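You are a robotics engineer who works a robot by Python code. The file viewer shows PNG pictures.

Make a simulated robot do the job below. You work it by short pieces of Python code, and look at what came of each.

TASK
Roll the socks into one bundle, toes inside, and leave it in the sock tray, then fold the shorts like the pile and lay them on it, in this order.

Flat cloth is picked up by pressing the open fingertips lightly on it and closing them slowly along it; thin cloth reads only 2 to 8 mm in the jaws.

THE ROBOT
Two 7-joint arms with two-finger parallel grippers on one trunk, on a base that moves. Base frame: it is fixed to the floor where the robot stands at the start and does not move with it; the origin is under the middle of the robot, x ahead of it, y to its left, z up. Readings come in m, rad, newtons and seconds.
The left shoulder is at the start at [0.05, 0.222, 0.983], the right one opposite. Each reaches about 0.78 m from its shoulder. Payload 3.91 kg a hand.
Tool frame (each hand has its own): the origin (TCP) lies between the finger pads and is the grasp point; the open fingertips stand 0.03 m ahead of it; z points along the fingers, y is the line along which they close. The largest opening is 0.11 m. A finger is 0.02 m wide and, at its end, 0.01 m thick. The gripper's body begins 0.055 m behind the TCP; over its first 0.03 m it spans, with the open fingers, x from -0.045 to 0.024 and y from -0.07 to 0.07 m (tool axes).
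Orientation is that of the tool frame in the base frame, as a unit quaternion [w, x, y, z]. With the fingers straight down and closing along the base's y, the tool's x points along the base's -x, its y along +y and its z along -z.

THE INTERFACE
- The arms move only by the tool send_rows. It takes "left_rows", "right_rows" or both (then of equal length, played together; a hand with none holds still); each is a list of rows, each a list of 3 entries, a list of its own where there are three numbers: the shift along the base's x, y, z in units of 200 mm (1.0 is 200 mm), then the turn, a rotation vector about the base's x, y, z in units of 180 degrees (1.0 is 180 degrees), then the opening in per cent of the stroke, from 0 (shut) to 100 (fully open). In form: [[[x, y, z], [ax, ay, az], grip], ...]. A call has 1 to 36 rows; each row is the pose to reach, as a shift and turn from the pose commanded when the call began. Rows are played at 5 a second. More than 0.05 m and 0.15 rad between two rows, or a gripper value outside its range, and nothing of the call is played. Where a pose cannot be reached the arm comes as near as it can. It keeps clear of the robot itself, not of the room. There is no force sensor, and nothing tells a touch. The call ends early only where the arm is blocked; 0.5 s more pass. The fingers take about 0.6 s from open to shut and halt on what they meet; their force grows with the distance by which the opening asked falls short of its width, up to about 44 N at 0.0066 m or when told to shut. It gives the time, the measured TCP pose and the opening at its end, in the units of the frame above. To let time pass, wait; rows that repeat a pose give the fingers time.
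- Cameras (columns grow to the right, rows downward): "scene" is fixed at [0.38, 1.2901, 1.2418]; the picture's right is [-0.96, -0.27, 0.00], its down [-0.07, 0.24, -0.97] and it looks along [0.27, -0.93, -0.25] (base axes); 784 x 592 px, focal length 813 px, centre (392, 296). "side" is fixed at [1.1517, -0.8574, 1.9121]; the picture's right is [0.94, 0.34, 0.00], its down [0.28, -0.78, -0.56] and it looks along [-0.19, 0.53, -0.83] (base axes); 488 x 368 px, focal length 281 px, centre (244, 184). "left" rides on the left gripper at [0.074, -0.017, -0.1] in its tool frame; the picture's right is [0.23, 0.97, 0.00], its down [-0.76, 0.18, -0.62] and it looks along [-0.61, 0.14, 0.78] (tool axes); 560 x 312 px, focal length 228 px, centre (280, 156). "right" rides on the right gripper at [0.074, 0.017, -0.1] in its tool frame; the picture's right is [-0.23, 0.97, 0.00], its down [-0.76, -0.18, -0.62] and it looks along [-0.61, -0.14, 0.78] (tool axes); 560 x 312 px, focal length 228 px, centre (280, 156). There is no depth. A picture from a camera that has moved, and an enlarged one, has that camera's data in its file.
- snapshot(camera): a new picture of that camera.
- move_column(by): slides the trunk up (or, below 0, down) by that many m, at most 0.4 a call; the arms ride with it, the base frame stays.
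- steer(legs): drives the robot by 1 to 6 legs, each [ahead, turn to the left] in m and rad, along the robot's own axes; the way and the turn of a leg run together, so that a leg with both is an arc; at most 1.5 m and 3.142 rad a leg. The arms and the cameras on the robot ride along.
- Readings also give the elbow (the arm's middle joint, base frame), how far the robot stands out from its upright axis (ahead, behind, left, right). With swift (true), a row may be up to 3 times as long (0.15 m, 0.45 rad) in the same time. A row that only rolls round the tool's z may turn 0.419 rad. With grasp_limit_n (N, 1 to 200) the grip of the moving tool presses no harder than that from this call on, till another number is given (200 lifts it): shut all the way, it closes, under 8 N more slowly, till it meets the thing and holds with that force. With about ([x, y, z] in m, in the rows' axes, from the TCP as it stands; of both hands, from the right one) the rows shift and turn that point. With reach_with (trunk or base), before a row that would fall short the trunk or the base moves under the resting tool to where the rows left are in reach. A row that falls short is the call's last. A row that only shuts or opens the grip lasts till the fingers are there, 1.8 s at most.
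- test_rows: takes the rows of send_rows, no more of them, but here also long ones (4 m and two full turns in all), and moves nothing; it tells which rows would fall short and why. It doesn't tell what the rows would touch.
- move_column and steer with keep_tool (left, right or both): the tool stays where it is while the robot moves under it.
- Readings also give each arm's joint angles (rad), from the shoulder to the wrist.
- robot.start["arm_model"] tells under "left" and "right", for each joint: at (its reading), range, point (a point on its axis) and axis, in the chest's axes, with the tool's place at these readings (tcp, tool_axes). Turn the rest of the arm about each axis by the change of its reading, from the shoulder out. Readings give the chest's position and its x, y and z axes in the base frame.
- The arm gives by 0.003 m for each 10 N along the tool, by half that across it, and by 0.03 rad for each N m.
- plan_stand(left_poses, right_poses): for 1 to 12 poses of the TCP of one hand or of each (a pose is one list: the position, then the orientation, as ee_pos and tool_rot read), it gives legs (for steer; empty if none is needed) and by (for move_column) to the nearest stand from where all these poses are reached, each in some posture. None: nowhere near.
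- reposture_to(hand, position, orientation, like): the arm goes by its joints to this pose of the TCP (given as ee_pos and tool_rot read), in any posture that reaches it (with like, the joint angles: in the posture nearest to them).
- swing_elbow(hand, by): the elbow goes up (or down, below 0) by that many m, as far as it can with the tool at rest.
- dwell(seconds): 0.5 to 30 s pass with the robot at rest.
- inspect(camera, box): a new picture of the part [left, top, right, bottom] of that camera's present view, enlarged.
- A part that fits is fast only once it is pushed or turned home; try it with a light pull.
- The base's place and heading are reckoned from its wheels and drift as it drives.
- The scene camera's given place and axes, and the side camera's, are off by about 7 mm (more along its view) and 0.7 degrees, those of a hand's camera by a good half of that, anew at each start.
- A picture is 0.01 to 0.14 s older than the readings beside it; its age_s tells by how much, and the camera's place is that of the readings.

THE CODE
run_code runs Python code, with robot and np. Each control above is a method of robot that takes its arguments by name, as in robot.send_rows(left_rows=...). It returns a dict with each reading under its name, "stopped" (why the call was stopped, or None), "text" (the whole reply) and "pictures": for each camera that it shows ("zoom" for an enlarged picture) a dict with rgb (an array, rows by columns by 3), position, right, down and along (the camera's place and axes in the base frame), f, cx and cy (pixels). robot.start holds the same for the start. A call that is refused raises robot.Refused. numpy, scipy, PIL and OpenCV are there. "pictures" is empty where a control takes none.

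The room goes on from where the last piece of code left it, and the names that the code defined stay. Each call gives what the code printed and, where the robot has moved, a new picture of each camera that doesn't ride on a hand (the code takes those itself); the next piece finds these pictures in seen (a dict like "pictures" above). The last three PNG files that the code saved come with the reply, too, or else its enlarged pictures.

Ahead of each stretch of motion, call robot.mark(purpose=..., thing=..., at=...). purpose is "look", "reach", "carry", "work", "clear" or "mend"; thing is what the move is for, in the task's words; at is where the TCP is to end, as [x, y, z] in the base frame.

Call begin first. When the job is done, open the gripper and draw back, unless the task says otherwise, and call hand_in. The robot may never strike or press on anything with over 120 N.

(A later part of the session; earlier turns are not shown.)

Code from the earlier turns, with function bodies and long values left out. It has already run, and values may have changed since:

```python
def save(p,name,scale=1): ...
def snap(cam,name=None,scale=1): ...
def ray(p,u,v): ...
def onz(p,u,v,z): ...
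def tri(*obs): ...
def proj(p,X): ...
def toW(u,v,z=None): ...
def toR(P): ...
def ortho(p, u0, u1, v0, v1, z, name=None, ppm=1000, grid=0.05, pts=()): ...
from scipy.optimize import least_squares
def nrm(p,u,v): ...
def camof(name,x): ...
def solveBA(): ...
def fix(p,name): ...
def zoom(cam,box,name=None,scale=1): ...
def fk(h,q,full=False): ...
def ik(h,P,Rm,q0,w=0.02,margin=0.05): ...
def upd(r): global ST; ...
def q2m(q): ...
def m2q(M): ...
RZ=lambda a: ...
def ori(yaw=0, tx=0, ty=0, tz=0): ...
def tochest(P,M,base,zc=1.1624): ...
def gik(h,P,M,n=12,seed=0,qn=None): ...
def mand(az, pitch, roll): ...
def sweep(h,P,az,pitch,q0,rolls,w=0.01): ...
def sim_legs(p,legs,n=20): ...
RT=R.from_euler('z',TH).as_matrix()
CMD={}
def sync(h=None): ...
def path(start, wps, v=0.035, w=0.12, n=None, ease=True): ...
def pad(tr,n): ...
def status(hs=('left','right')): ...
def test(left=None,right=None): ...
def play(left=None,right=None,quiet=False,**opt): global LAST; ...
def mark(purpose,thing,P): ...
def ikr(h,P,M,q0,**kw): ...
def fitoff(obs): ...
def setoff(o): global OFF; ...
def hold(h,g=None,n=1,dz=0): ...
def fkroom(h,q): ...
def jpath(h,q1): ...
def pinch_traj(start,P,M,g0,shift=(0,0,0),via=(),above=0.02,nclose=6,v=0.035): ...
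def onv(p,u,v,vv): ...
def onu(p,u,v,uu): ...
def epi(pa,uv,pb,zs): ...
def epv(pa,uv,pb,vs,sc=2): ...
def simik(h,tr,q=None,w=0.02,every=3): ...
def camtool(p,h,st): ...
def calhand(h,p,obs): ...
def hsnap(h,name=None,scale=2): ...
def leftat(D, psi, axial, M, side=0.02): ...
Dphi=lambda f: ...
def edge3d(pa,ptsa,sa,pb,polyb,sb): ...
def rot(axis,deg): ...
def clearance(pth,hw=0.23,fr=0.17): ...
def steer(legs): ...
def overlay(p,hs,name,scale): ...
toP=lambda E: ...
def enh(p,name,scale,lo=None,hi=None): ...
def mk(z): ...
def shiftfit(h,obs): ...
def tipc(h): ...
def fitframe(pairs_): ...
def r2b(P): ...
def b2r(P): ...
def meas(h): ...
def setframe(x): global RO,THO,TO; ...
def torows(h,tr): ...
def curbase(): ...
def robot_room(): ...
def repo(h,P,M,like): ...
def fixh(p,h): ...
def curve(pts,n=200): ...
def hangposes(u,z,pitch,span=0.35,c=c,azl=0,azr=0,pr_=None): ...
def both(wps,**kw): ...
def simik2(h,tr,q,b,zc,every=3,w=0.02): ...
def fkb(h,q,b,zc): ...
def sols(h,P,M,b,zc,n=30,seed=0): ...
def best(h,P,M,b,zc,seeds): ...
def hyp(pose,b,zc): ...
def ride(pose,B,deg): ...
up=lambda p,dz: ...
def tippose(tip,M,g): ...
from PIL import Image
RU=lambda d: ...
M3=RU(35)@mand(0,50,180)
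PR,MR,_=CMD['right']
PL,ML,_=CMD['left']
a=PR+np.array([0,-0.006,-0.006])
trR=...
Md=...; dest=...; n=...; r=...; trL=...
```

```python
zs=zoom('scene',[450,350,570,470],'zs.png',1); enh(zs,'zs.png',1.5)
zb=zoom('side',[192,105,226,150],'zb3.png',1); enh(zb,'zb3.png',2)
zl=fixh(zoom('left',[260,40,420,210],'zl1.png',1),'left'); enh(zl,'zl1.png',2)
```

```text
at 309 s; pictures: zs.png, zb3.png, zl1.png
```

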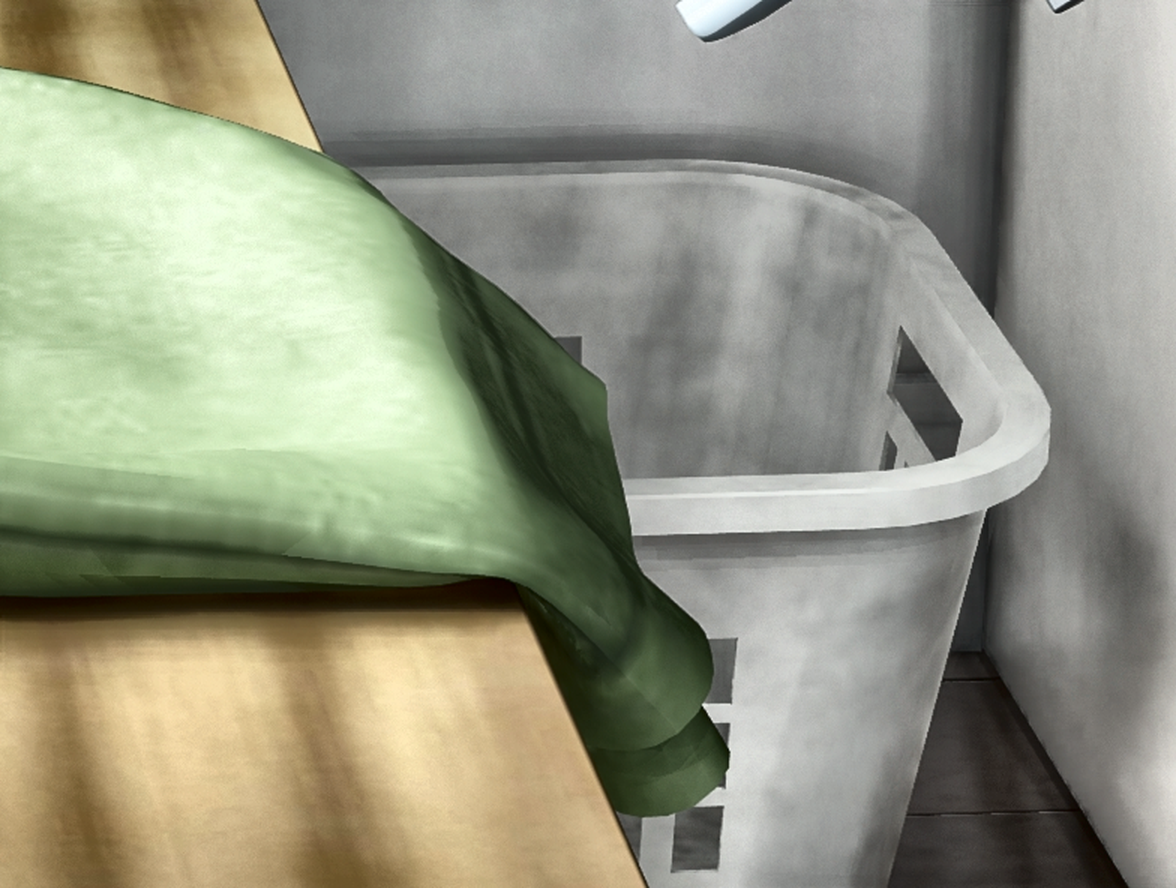

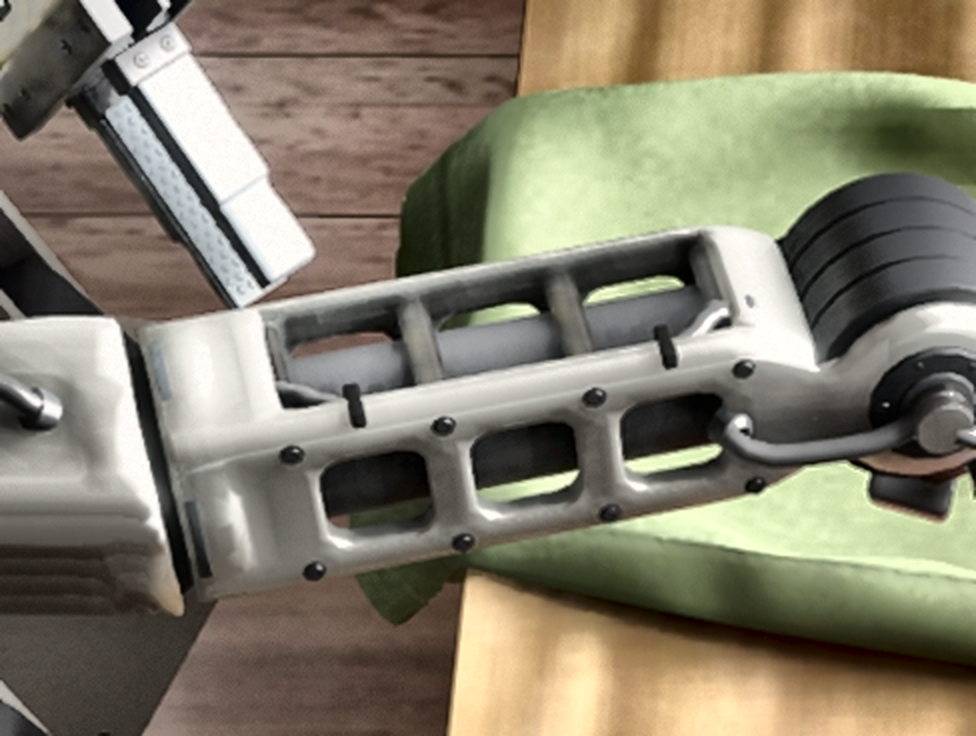

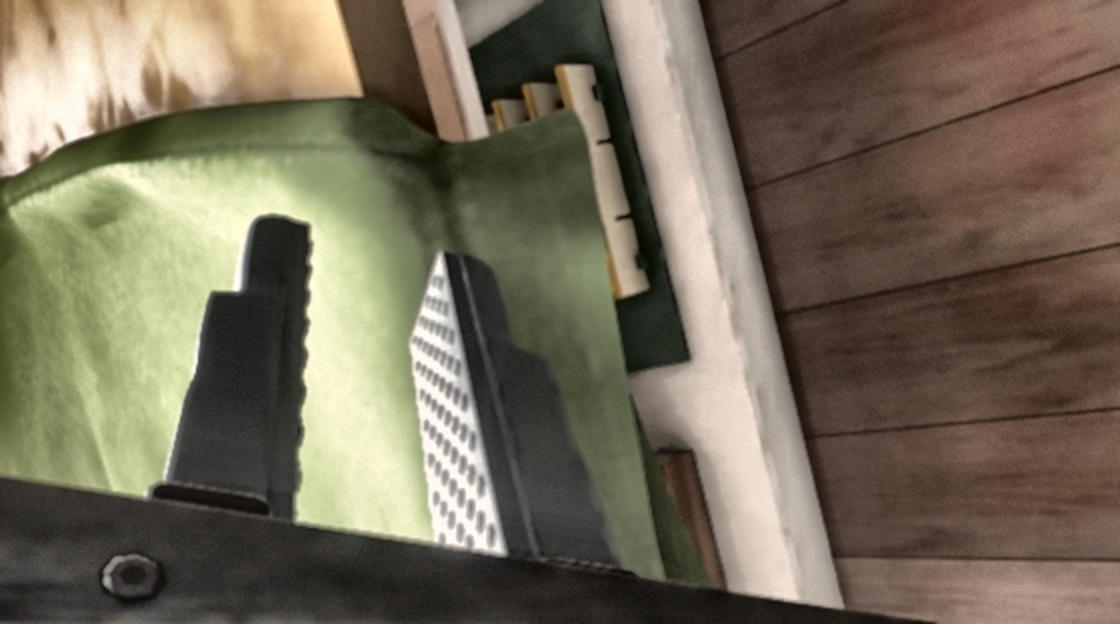

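```python
def T3(*o):
    r=tri(*o); print(toR(r[0]).round(3),r[1]); return toR(r[0])
T3((zl,578/2,108/2),(zb,397/2,625/2))
T3((zl,578/2,108/2),(zs,605/1.5,385/1.5))
T3((zl,440/2,145/2),(zb,465/2,570/2))
T3((zl,362/2,97/2),(zb,467/2,575/2))
T3((zs,712/1.5,660/1.5),(zb,408/2,190/2))
T3((zs,690/1.5,725/1.5),(zb,412/2,182/2))
T3((zs,728/1.5,765/1.5),(zb,400/2,235/2))
T3((zs,505/1.5,560/1.5),(zb,512/2,100/2))
for x,y in [(640,815),(728,765),(712,660),(630,750)]: print([onv(zs,x/1.5,y/1.5,v).round(3) for v in (0.03,0.06)])
for x,y in [(578,108),(600,230),(630,385),(660,570),(700,575)]: print([onu(zl,x/2,y/2,u).round(3) for u in (0.55,0.565)])
print(onu(zl,437/2,140/2,0.585),onu(zl,362/2,97/2,0.585))
```

```text
[ 0.554 -0.13   0.733] [0.0005, 0.0005]
[ 0.536 -0.123  0.75 ] [0.0066, 0.0066]
[ 0.581 -0.131  0.762] [0.0002, 0.0002]
[ 0.586 -0.149  0.781] [0.0013, 0.0013]
[0.548 0.054 0.762] [0.0003, 0.0003]
[0.551 0.065 0.754] [0.0036, 0.0036]
[0.543 0.054 0.74 ] [0.0011, 0.0011]
[0.589 0.068 0.79 ] [0.002, 0.002]
[array([0.555, 0.03 , 0.718]), array([0.562, 0.06 , 0.733])]
[array([0.538, 0.03 , 0.728]), array([0.545, 0.06 , 0.743])]
[array([0.542, 0.03 , 0.75 ]), array([0.549, 0.06 , 0.764])]
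[array([0.557, 0.03 , 0.732]), array([0.564, 0.06 , 0.747])]
[array([ 0.55 , -0.129,  0.738]), array([ 0.565, -0.134,  0.714])]
[array([ 0.55 , -0.095,  0.743]), array([ 0.565, -0.096,  0.719])]
[array([ 0.55 , -0.051,  0.747]), array([ 0.565, -0.047,  0.724])]
[array([0.55 , 0.001, 0.755]), array([0.565, 0.01 , 0.733])]
[array([0.55 , 0.01 , 0.737]), array([0.565, 0.02 , 0.713])]
[ 0.585      -0.13412139  0.75787705] [ 0.585      -0.14781645  0.78315238]
at 309 s; pictures: none, as the robot has not moved
```

```python
zb=zoom('side',[140,130,210,215],'zb3.png',1); enh(zb,'zb3.png',2)
zs=zoom('scene',[540,400,784,592],'zs.png',1); enh(zs,'zs.png',1.2)
mark('reach','shorts (waistband, all layers)',np.array([0.55,0.035,0.785]))
steer([[-0.19,-0.30]]); print(curbase())
```

```text
None [ 0.073  0.099 -0.247]
left P [ 0.2723 -0.1243  0.8724] err [0. 0. 0.] ang 0.0 grip 0.0215 q [ 1.34 -0.21 -2.09  2.03  0.25 -1.36 -2.92]
right P [ 0.5577 -0.4479  0.9295] err [0. 0. 0.] ang 0.0 grip 0.0345 q [ 0.88  1.04 -0.89  1.38  1.14 -0.77  0.51]
t 311.0 chest [0.074 0.099 1.164]
((np.float64(0.07363045180860552), np.float64(0.09933058727998387), np.float64(-14.391277547664123)), np.float64(1.164403585181838))
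at 311 s; pictures: scene, side, zb3.png, zs.png
```

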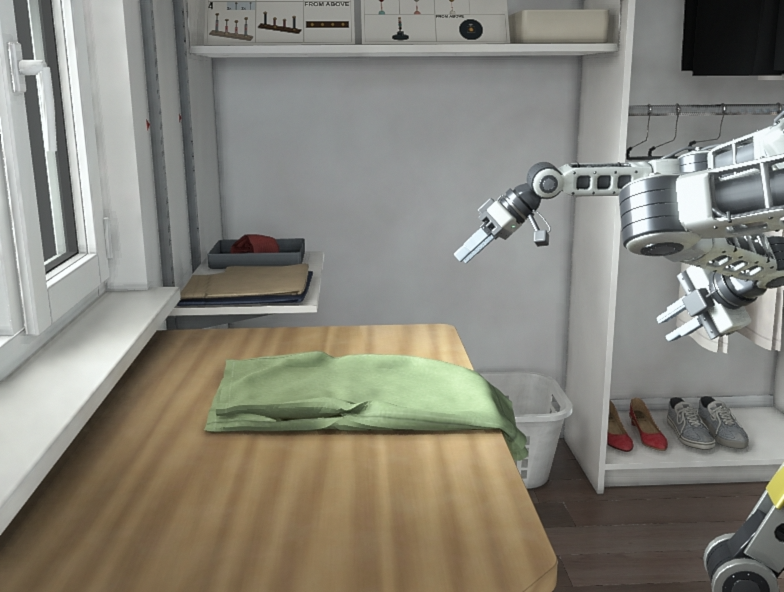

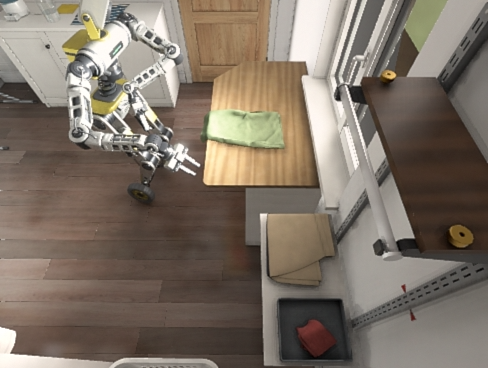

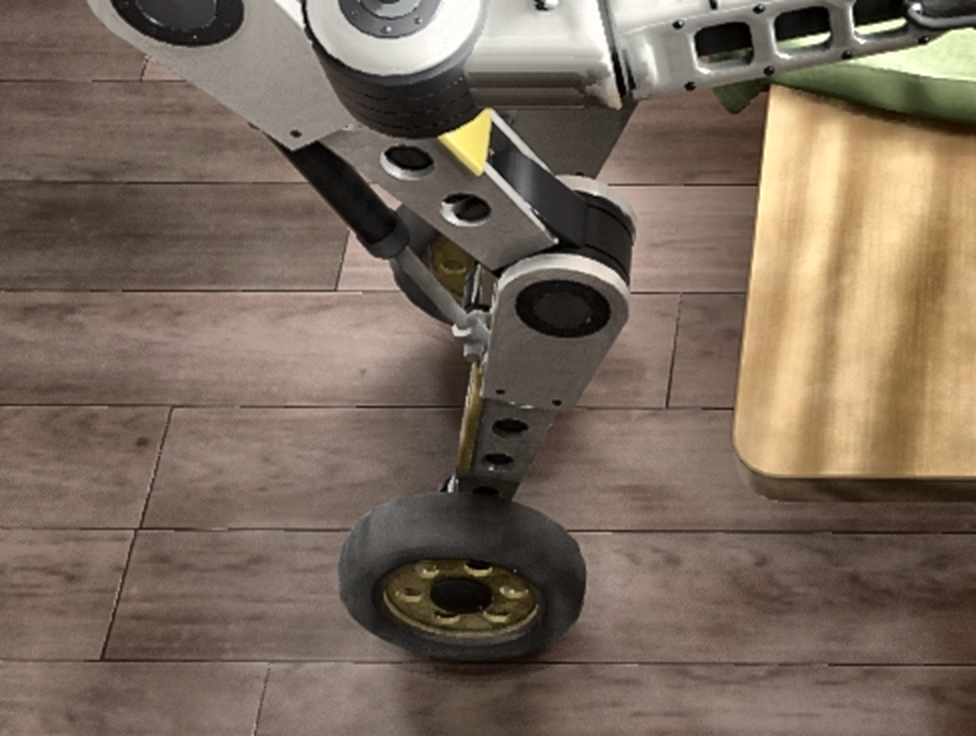

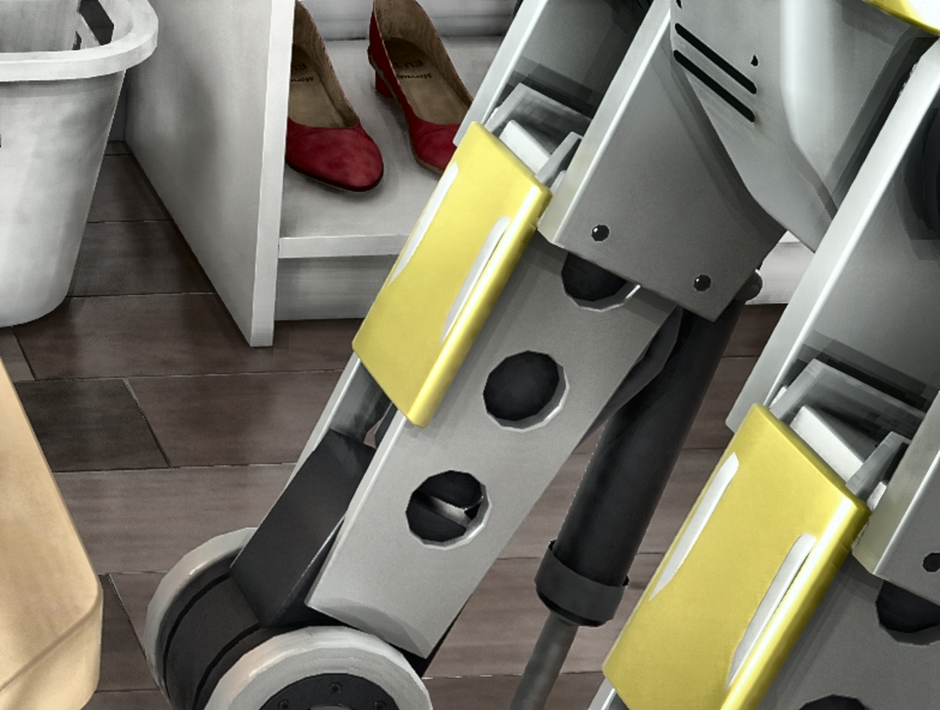

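```python
for z in (0.42,0.46,0.5): print('knee',toR(onz(zb,630/2,290/2,z)).round(3))
print('wheel',toR(onz(zb,460/2,597/2,0.09)).round(3))
z1=zoom('scene',[430,170,570,280]); overlay(z1,['right'],'ov1.png',1)
z2=zoom('side',[160,135,210,180]); overlay(z2,['right'],'ov2.png',1.6)
z3=zoom('scene',[640,250,770,360]); overlay(z3,['left'],'ov3.png',1)
a,b_,c_=[Image.open(n) for n in ('ov1.png','ov2.png','ov3.png')]
W=Image.new('RGB',(a.width+b_.width,a.height+c_.height)); W.paste(a,(0,0)); W.paste(b_,(a.width,0)); W.paste(c_,(0,a.height)); W.save('ovall.png'); print(a.size,b_.size)
zo=zoom('side',[190,90,300,165]); ortho(zo,0.5,1.05,-0.28,0.15,0.797,'or.png',ppm=1900)
W.save('ovall.png')
```

```text
knee [ 0.425 -0.027  0.42 ]
knee [ 0.435 -0.058  0.46 ]
knee [ 0.445 -0.09   0.5  ]
wheel [ 0.232 -0.107  0.09 ]
(784, 592) (780, 588)
at 311 s; pictures: ov3.png, or.png, ovall.png
```

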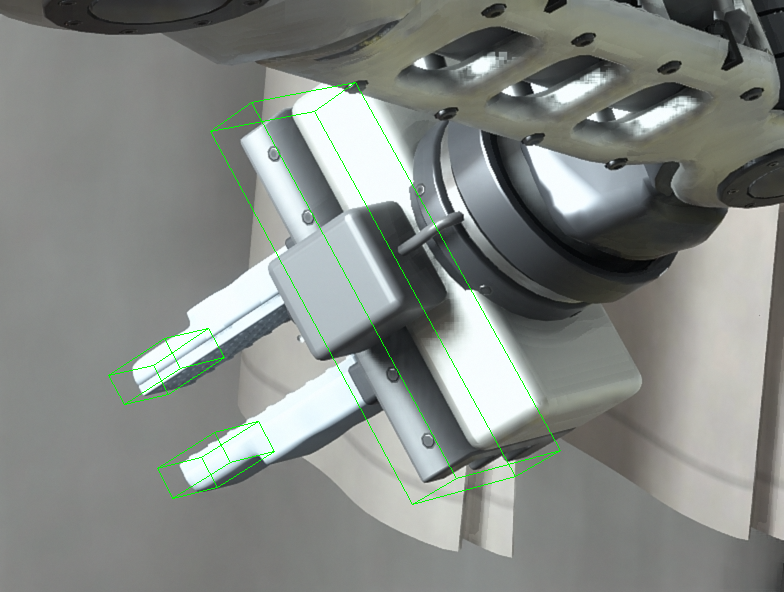

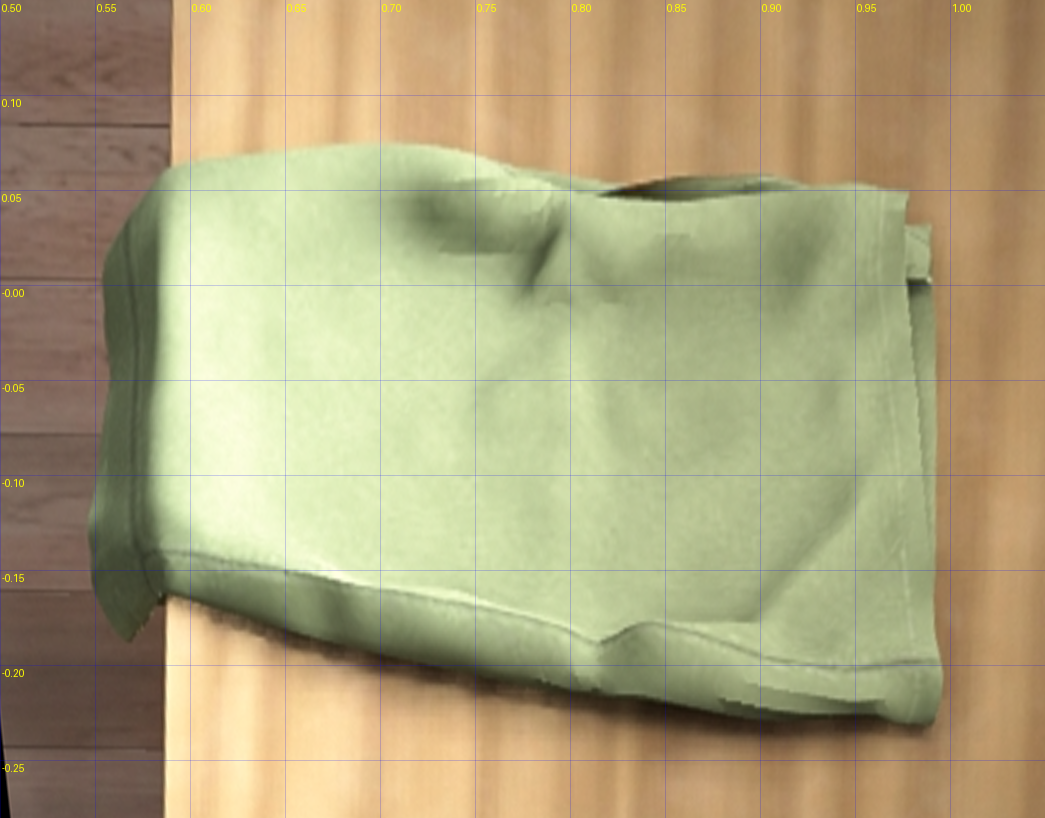

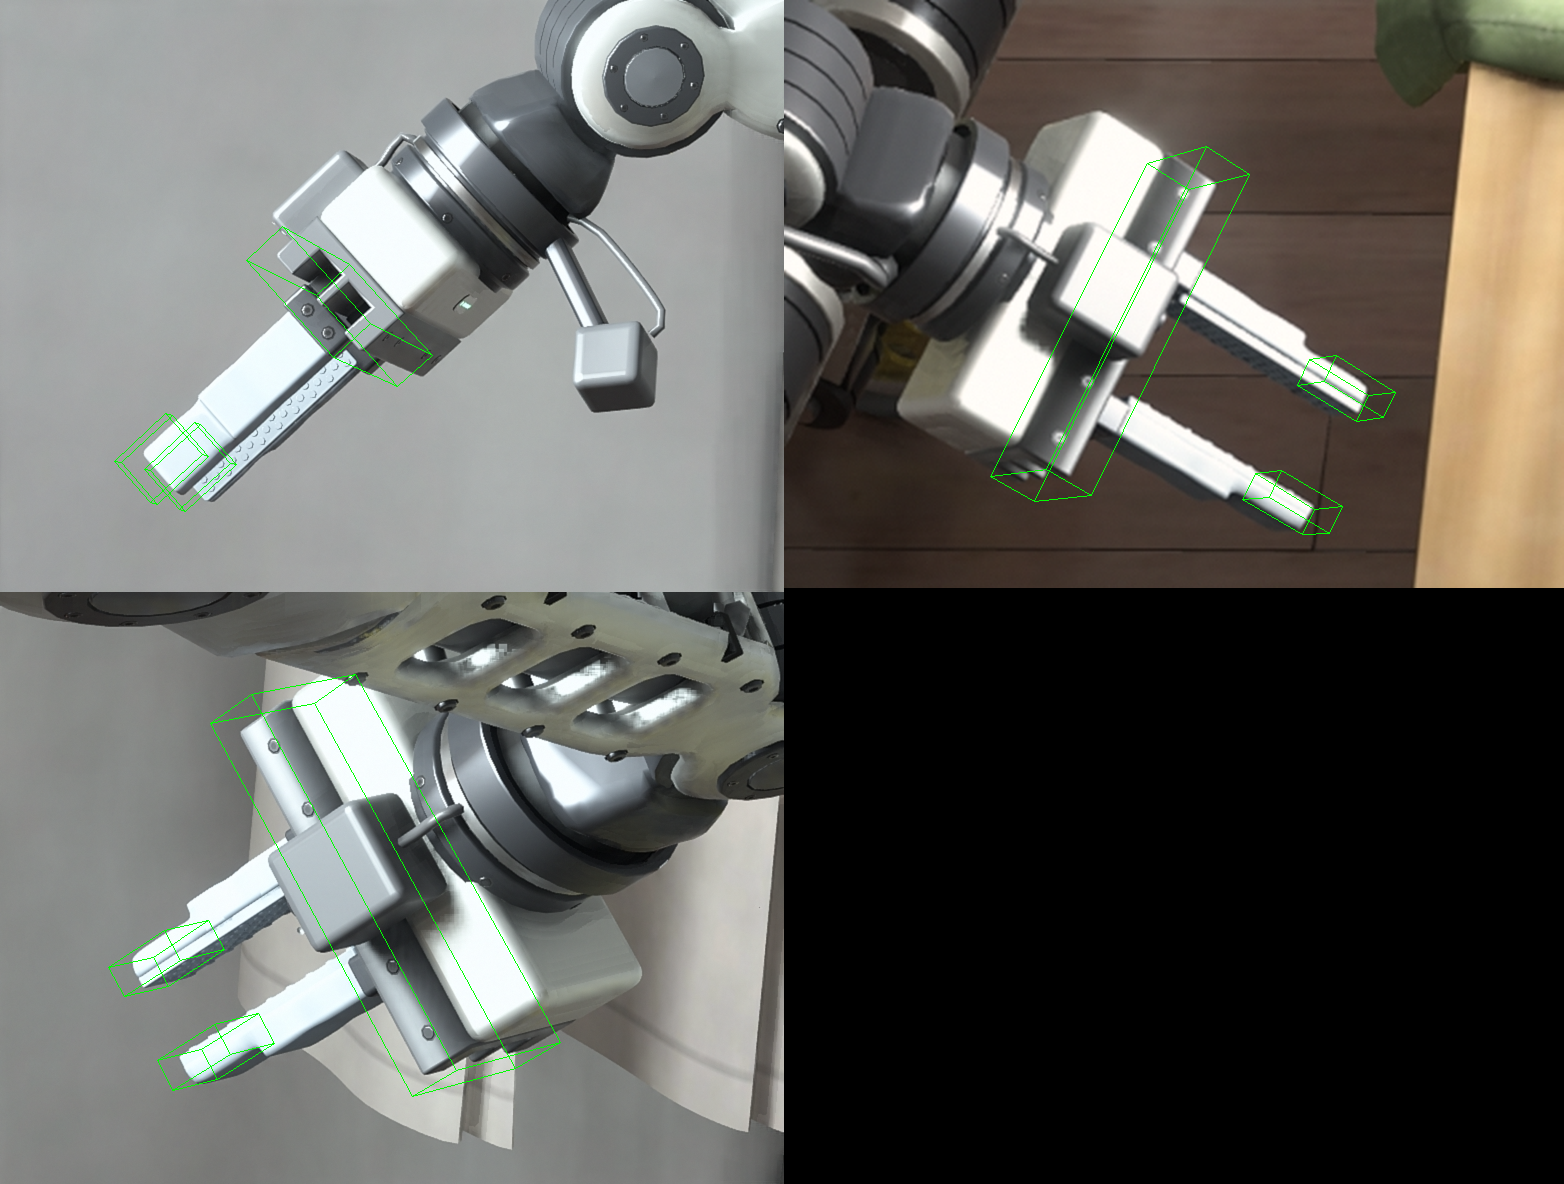

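```python
o=shiftfit('right',[(z1,1,(26,-10)),(z2,1.6,(-26,-3))])
PRm,MRm,_=meas('right'); PLm,MLm,_=meas('left'); tr_=PRm+0.03*MRm[:,2]; tl_=PLm+0.03*MLm[:,2]
def f(o2): 
    X=RT@tl_; return np.r_[(proj(z3,X+RT@o2)-proj(z3,X)-np.array([22,-9]))/z3['f']*1300, (o2-o)*200]
ol=least_squares(f,o).x; print(ol)
x=fitframe([(tr_+o,r2b(tr_)),(tl_+ol,r2b(tl_))]); setframe(x); print(curbase())
GLm=mand(-13,0,-90); GRm=mand(13,0,90)
preL=tippose([0.515,0.047,0.757],GLm,0.09); preR=tippose([0.515,-0.105,0.757],GRm,0.09)
trL=path(CMD['left'],[(np.array([0.39,-0.03,0.86]),mand(-40,25,20),0.04),(np.array([0.45,0.05,0.80]),mand(-22,10,-50),0.07),preL],v=0.035,w=0.14)
trR=path(CMD['right'],[(np.array([0.49,-0.33,0.88]),mand(-5,25,140),0.06),(np.array([0.475,-0.19,0.79]),mand(10,8,105),0.08),preR],n=len(trL))
print(len(trL)); simik('left',trL,every=5); simik('right',trR,every=5)
r=test(left=trL,right=trR)
```

```text
right [-0.0089 -0.0009  0.0032] [-0.6  0.2 -0.6 -0.1]
[-0.00719281 -0.00131717  0.00228419]
frame 17.67 [ 0.0059  0.0192 -0.0029] [-0.7  0.4  0.4  0.7 -0.4 -0.4]
((np.float64(0.06643933838672758), np.float64(0.09901792012777816), np.float64(-14.515697947294166)), np.float64(1.167128783742313))
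28
0 [ 1.33 -0.18 -2.09  2.03  0.22 -1.36 -2.89] 0.0 0.0
5 [ 1.13  0.13 -2.05  2.1  -0.15 -1.39 -2.42] 0.0 0.0
10 [ 0.92  0.33 -1.92  2.09 -0.38 -1.42 -1.94] 0.0 0.0
15 [ 0.71  0.49 -1.82  2.02 -0.75 -1.34 -1.27] 0.0 0.0
20 [ 0.52  0.51 -1.69  1.84 -0.97 -1.36 -0.55] 0.0 0.0
25 [ 0.42  0.37 -1.59  1.49 -1.17 -1.38  0.27] 0.0 0.0
27 [ 0.4   0.32 -1.57  1.38 -1.2  -1.4   0.47] 0.0 0.0
0 [ 0.87  1.05 -0.9   1.4   1.13 -0.76  0.51] 0.0 0.0
5 [ 0.73  1.17 -0.93  1.65  0.79 -0.58  0.52] 0.0 0.0
10 [ 0.52  1.18 -0.89  1.82  0.27 -0.49  0.58] 0.0 0.0
15 [ 0.27  1.08 -0.79  1.87 -0.29 -0.43  0.58] 0.0 0.0
20 [-0.03  0.72 -0.53  1.75 -1.05 -0.18  0.57] 0.0 0.0
25 [-0.18  0.   -0.03  1.49 -1.14  0.47 -0.41] 0.0 0.0
27 [-0.15 -0.11  0.02  1.38 -1.11  0.58 -0.66] 0.0 0.0
every row is in reach
at 311 s; pictures: scene, side
```

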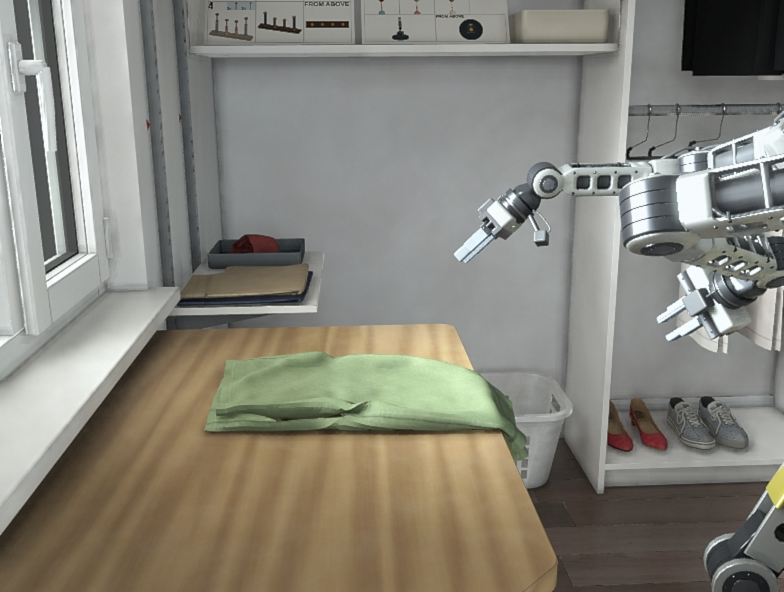

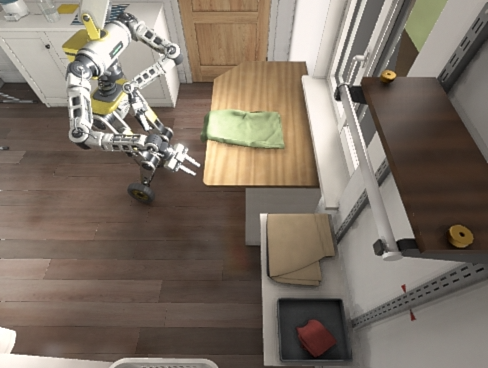

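```python
mark('reach','shorts (waistband, all layers)',preL[0])
play(left=trL,right=trR)
pl=hsnap('left','l1.png'); pr=hsnap('right','r1.png')
zs=zoom('scene',[470,350,650,490],'zs.png',1); overlay(zs,['left','right'],'zs.png',1.5)
```

```text
left P [0.4858 0.0544 0.758 ] err [0.  0.6 1. ] ang 0.2 grip 0.0897 q [ 0.39  0.32 -1.54  1.39 -1.22 -1.39  0.47]
right P [ 0.4836 -0.1112  0.7568] err [-2.1  0.6 -0.2] ang 0.3 grip 0.0893 q [ 0.15  0.5  -0.95  1.39 -2.1  -0.54  1.05]
t 317.4 chest [0.066 0.099 1.167]
at 317 s; pictures: scene, side, l1.png, r1.png, zs.png
```

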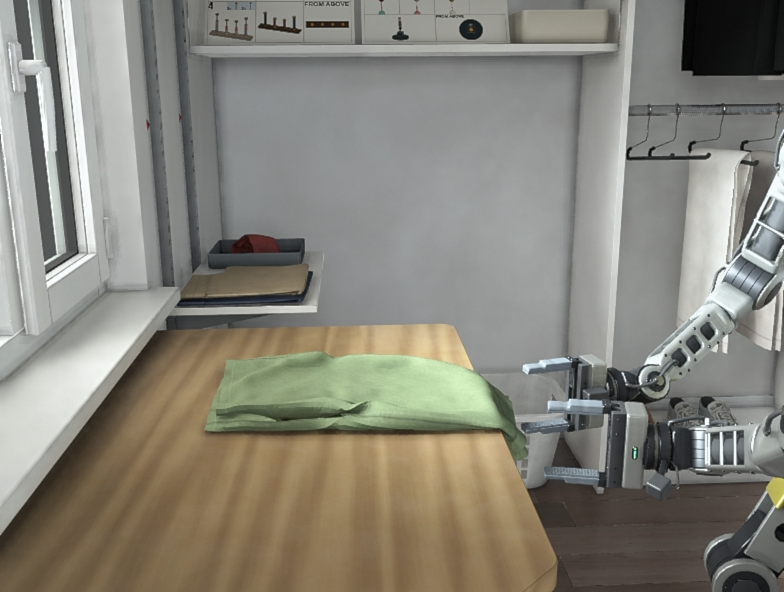

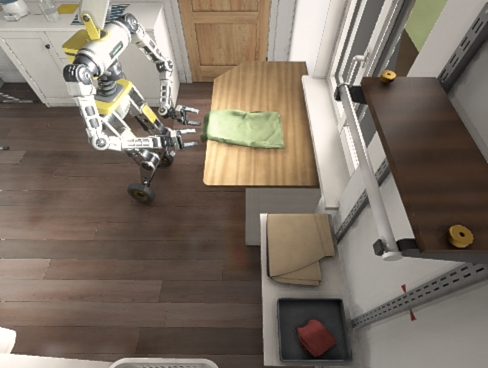

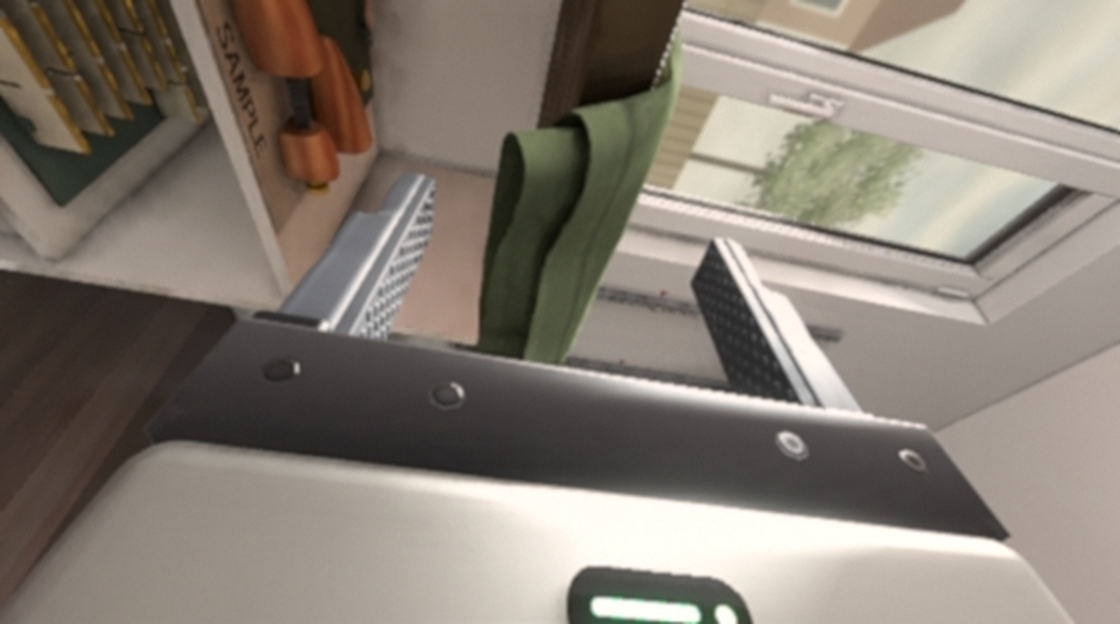

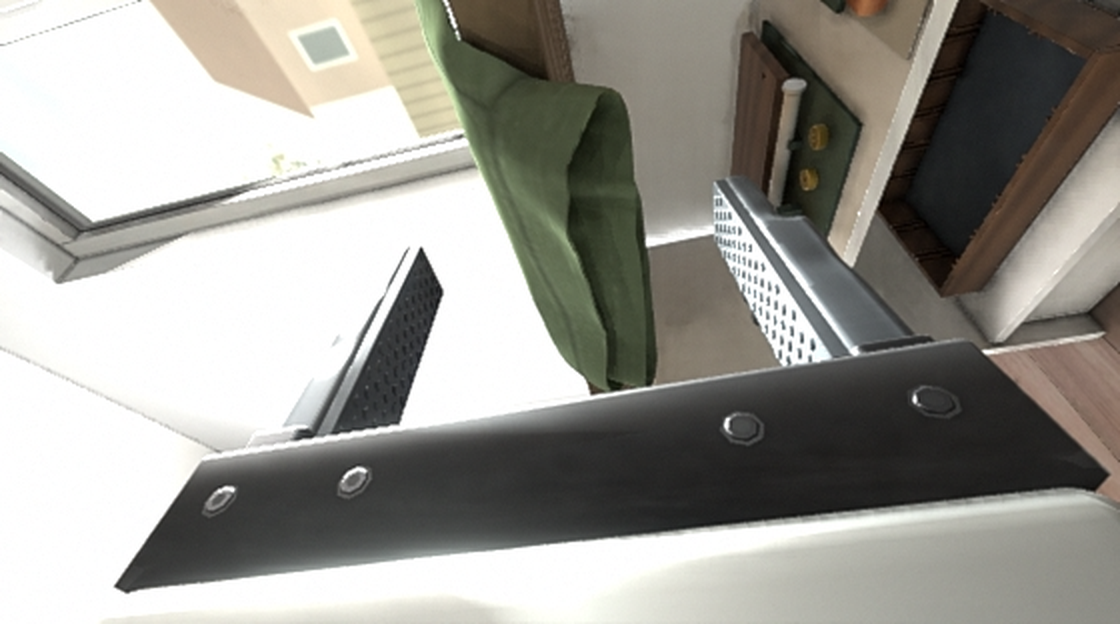

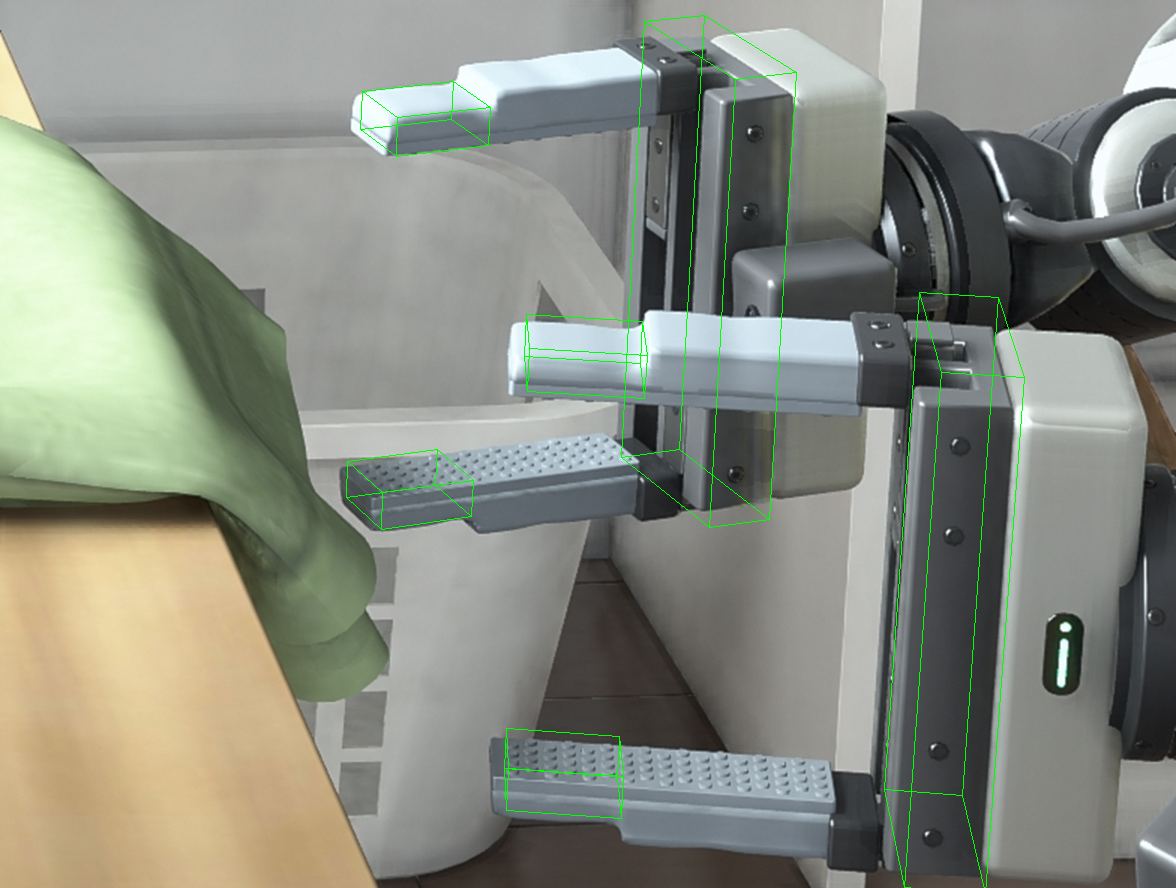

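```python
setframe([THO,*(TO-RO@np.array([0.003,0,0]))])
zl=fixh(zoom('left',[200,20,380,190],'zl1.png',1),'left'); enh(zl,'zl1.png',2,0,140)
zr=fixh(zoom('right',[200,10,380,205],'zr1.png',1),'right'); enh(zr,'zr1.png',2,0,140)
zb=zoom('side',[192,108,220,148],'zb3.png',1); enh(zb,'zb3.png',2)
```

```text
at 317 s; pictures: zl1.png, zr1.png, zb3.png
```

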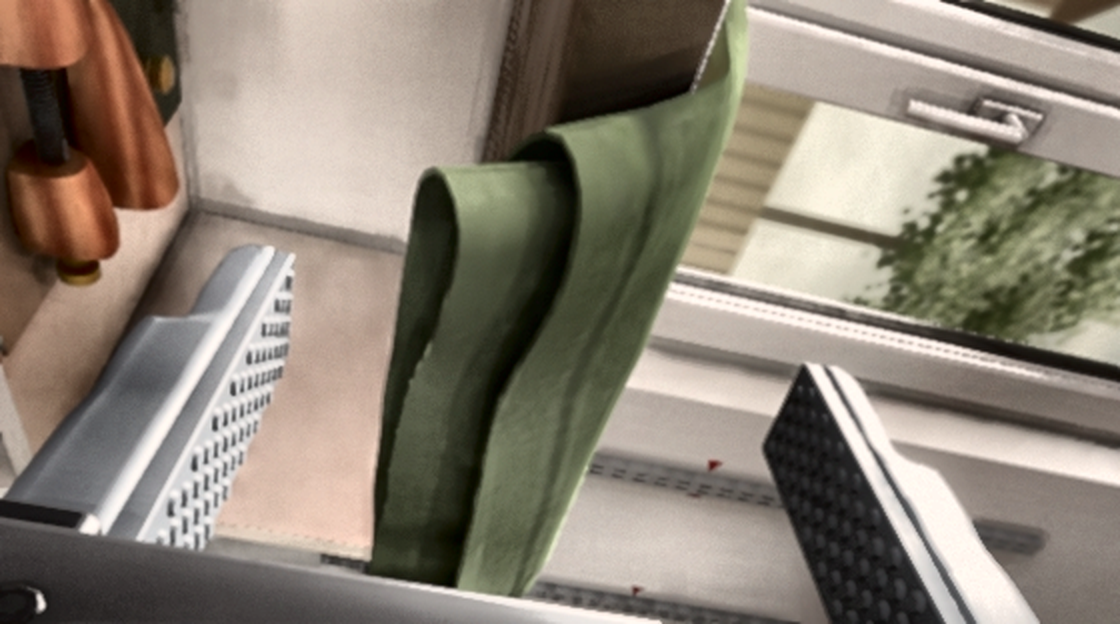

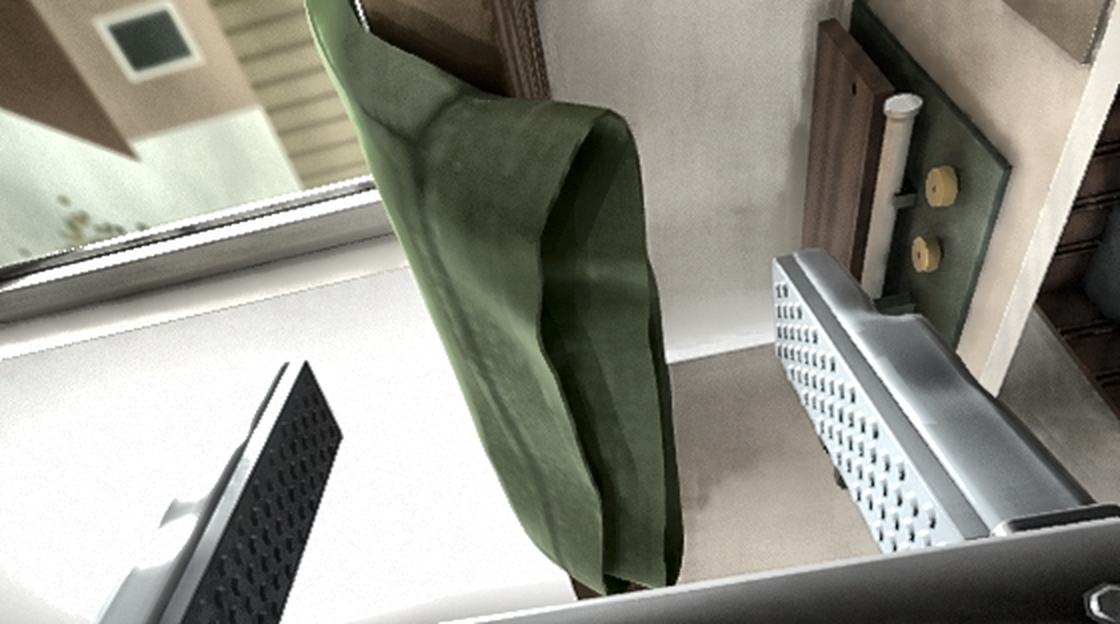

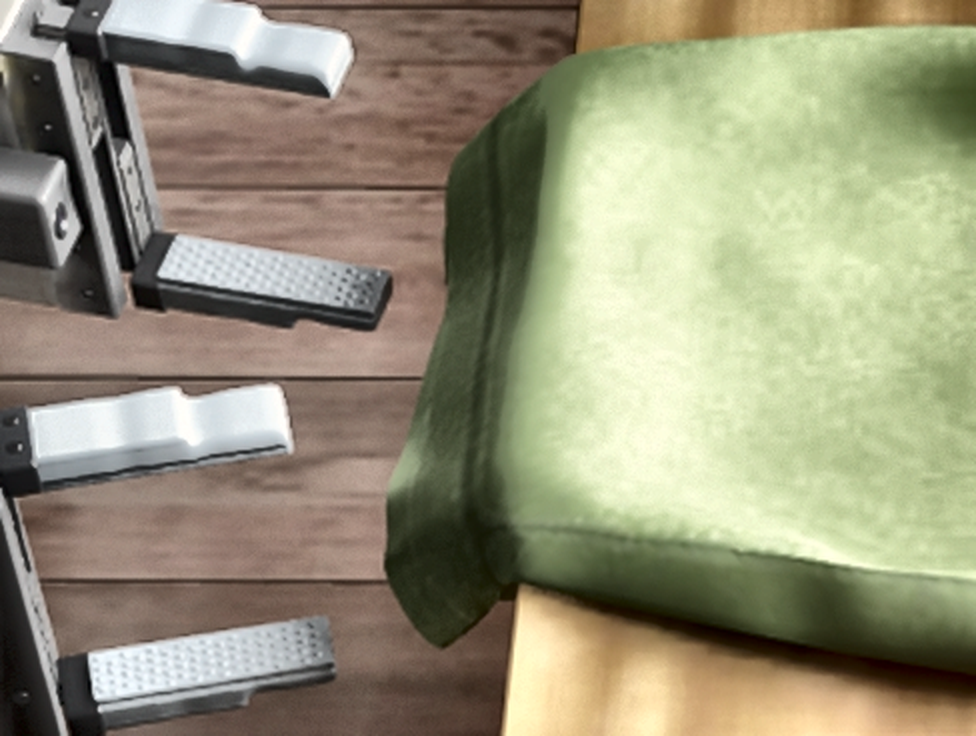

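```python
for x,y in [(612,112),(640,200),(650,265),(668,400),(683,540),(540,240),(542,340),(600,490),(470,95)]:
    print((x,y),[onu(zr,x/2,y/2,u).round(3) for u in (0.545,0.56,0.575)])
T3((zr,612/2,112/2),(zb,442/2,647/2)); T3((zr,542/2,245/2),(zb,386/2,565/2)); T3((zr,542/2,340/2),(zb,388/2,490/2)); T3((zr,425/2,150/2),(zb,480/2,520/2))
print()
for x,y in [(432,170),(412,240),(455,230),(385,450),(550,130),(578,200),(497,410),(693,92),(485,160)]:
    print((x,y),[onu(zl,x/2,y/2,u).round(3) for u in (0.545,0.56,0.585)])
zr2=fixh(zoom('right',[290,60,350,200],'zr2.png',1),'right'); enh(zr2,'zr2.png',2,10,90)
```

```text
(612, 112) [array([ 0.545, -0.135,  0.733]), array([ 0.56 , -0.127,  0.732]), array([ 0.575, -0.12 ,  0.731])]
(640, 200) [array([ 0.545, -0.116,  0.73 ]), array([ 0.56 , -0.106,  0.729]), array([ 0.575, -0.096,  0.727])]
(650, 265) [array([ 0.545, -0.099,  0.729]), array([ 0.56 , -0.088,  0.728]), array([ 0.575, -0.076,  0.727])]
(668, 400) [array([ 0.545, -0.055,  0.729]), array([ 0.56 , -0.038,  0.727]), array([ 0.575, -0.022,  0.726])]
(683, 540) [array([0.545, 0.016, 0.729]), array([0.56 , 0.04 , 0.727]), array([0.575, 0.065, 0.726])]
(540, 240) [array([ 0.545, -0.112,  0.752]), array([ 0.56 , -0.101,  0.753]), array([ 0.575, -0.091,  0.754])]
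(542, 340) [array([ 0.545, -0.084,  0.757]), array([ 0.56 , -0.071,  0.759]), array([ 0.575, -0.058,  0.76 ])]
(600, 490) [array([ 0.545, -0.02 ,  0.752]), array([ 0.56 , -0.   ,  0.753]), array([0.575, 0.02 , 0.754])]
(470, 95) [array([ 0.545, -0.144,  0.758]), array([ 0.56 , -0.138,  0.76 ]), array([ 0.575, -0.131,  0.761])]
[ 0.555 -0.129  0.733] [0.0005, 0.0005]
[ 0.539 -0.113  0.752] [0.0009, 0.0009]
[ 0.539 -0.088  0.757] [0.0015, 0.0015]
[ 0.572 -0.121  0.776] [0.0028, 0.0028]

(432, 170) [array([0.545, 0.063, 0.731]), array([0.56 , 0.054, 0.731]), array([0.585, 0.039, 0.73 ])]
(412, 240) [array([0.545, 0.048, 0.729]), array([0.56 , 0.037, 0.728]), array([0.585, 0.019, 0.727])]
(455, 230) [array([0.545, 0.052, 0.737]), array([0.56 , 0.042, 0.737]), array([0.585, 0.025, 0.737])]
(385, 450) [array([ 0.545, -0.015,  0.73 ]), array([ 0.56 , -0.032,  0.729]), array([ 0.585, -0.061,  0.728])]
(550, 130) [array([0.545, 0.075, 0.75 ]), array([0.56 , 0.068, 0.751]), array([0.585, 0.055, 0.754])]
(578, 200) [array([0.545, 0.064, 0.758]), array([0.56 , 0.055, 0.76 ]), array([0.585, 0.04 , 0.764])]
(497, 410) [array([0.545, 0.007, 0.754]), array([ 0.56 , -0.008,  0.756]), array([ 0.585, -0.034,  0.759])]
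(693, 92) [array([0.545, 0.087, 0.771]), array([0.56 , 0.081, 0.775]), array([0.585, 0.07 , 0.781])]
(485, 160) [array([0.545, 0.067, 0.74 ]), array([0.56 , 0.059, 0.74 ]), array([0.585, 0.045, 0.741])]
at 317 s; pictures: zr2.png
```

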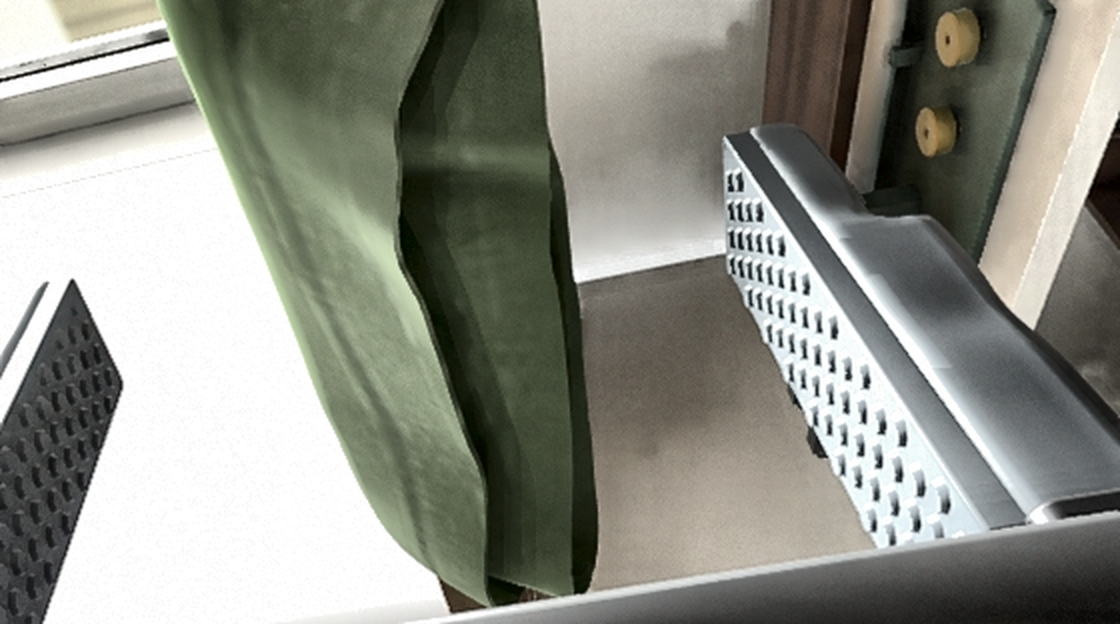

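```python
def scoop(Qu,Qz,a,g,side):
    az,roll,v=(-13,-90,0.038) if side=='left' else (13,90,-0.078)
    M=mand(az,-a,roll); upv=M[:,1]*np.sign(M[2,1])
    v=v+(Qu-0.565)*np.tan(np.radians(az))*(Qu<0.56)
    return (np.array([Qu,v,Qz])-0.03*M[:,2]+g/2*upv,M,g)
S=[(0.548,0.713,13,0.086),(0.577,0.724,18,0.08),(0.578,0.748,18,0.066),(0.574,0.765,12,0.052),(0.568,0.776,4,0.042),(0.565,0.78,0,0.036)]
trL=path(CMD['left'],[scoop(*s,'left') for s in S],n=18); trR=path(CMD['right'],[scoop(*s,'right') for s in S],n=18)
def Qof(p): 
    P,M,g=p; upv=M[:,1]*np.sign(M[2,1]); return (P+0.03*M[:,2]-g/2*upv).round(3)
print([Qof(p).tolist() for p in trL[::2]])
r=test(left=trL,right=trR)
if 'every row' in r['text']:
    mark('reach','shorts (waistband, all layers)',trL[-1][0])
    play(left=trL,right=trR)
    zl=fixh(zoom('left',[200,0,380,190],'zl1.png',1),'left'); enh(zl,'zl1.png',2,0,170)
    zr=fixh(zoom('right',[190,0,370,205],'zr1.png',1),'right'); enh(zr,'zr1.png',2,0,170)
    zs=zoom('scene',[450,340,610,460],'zs.png',1); enh(zs,'zs.png',1.5)
```

```text
[[0.519, 0.048, 0.712], [0.527, 0.046, 0.71], [0.54, 0.043, 0.711], [0.56, 0.04, 0.716], [0.578, 0.038, 0.734], [0.576, 0.038, 0.757], [0.573, 0.038, 0.768], [0.569, 0.038, 0.774], [0.566, 0.038, 0.779]]
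every row is in reach
left P [0.5352 0.0452 0.7962] err [-0.6  0.4 -1.8] ang 0.3 grip 0.0358 q [ 0.47  0.36 -1.46  1.47 -1.13 -1.29  0.36]
right P [ 0.5371 -0.0847  0.797 ] err [ 1.4  0.  -1. ] ang 0.4 grip 0.0356 q [ 0.19  0.38 -0.82  1.43 -2.04 -0.34  0.91]
t 321.9 chest [0.069 0.099 1.167]
at 322 s; pictures: scene, side, zl1.png, zr1.png, zs.png
```

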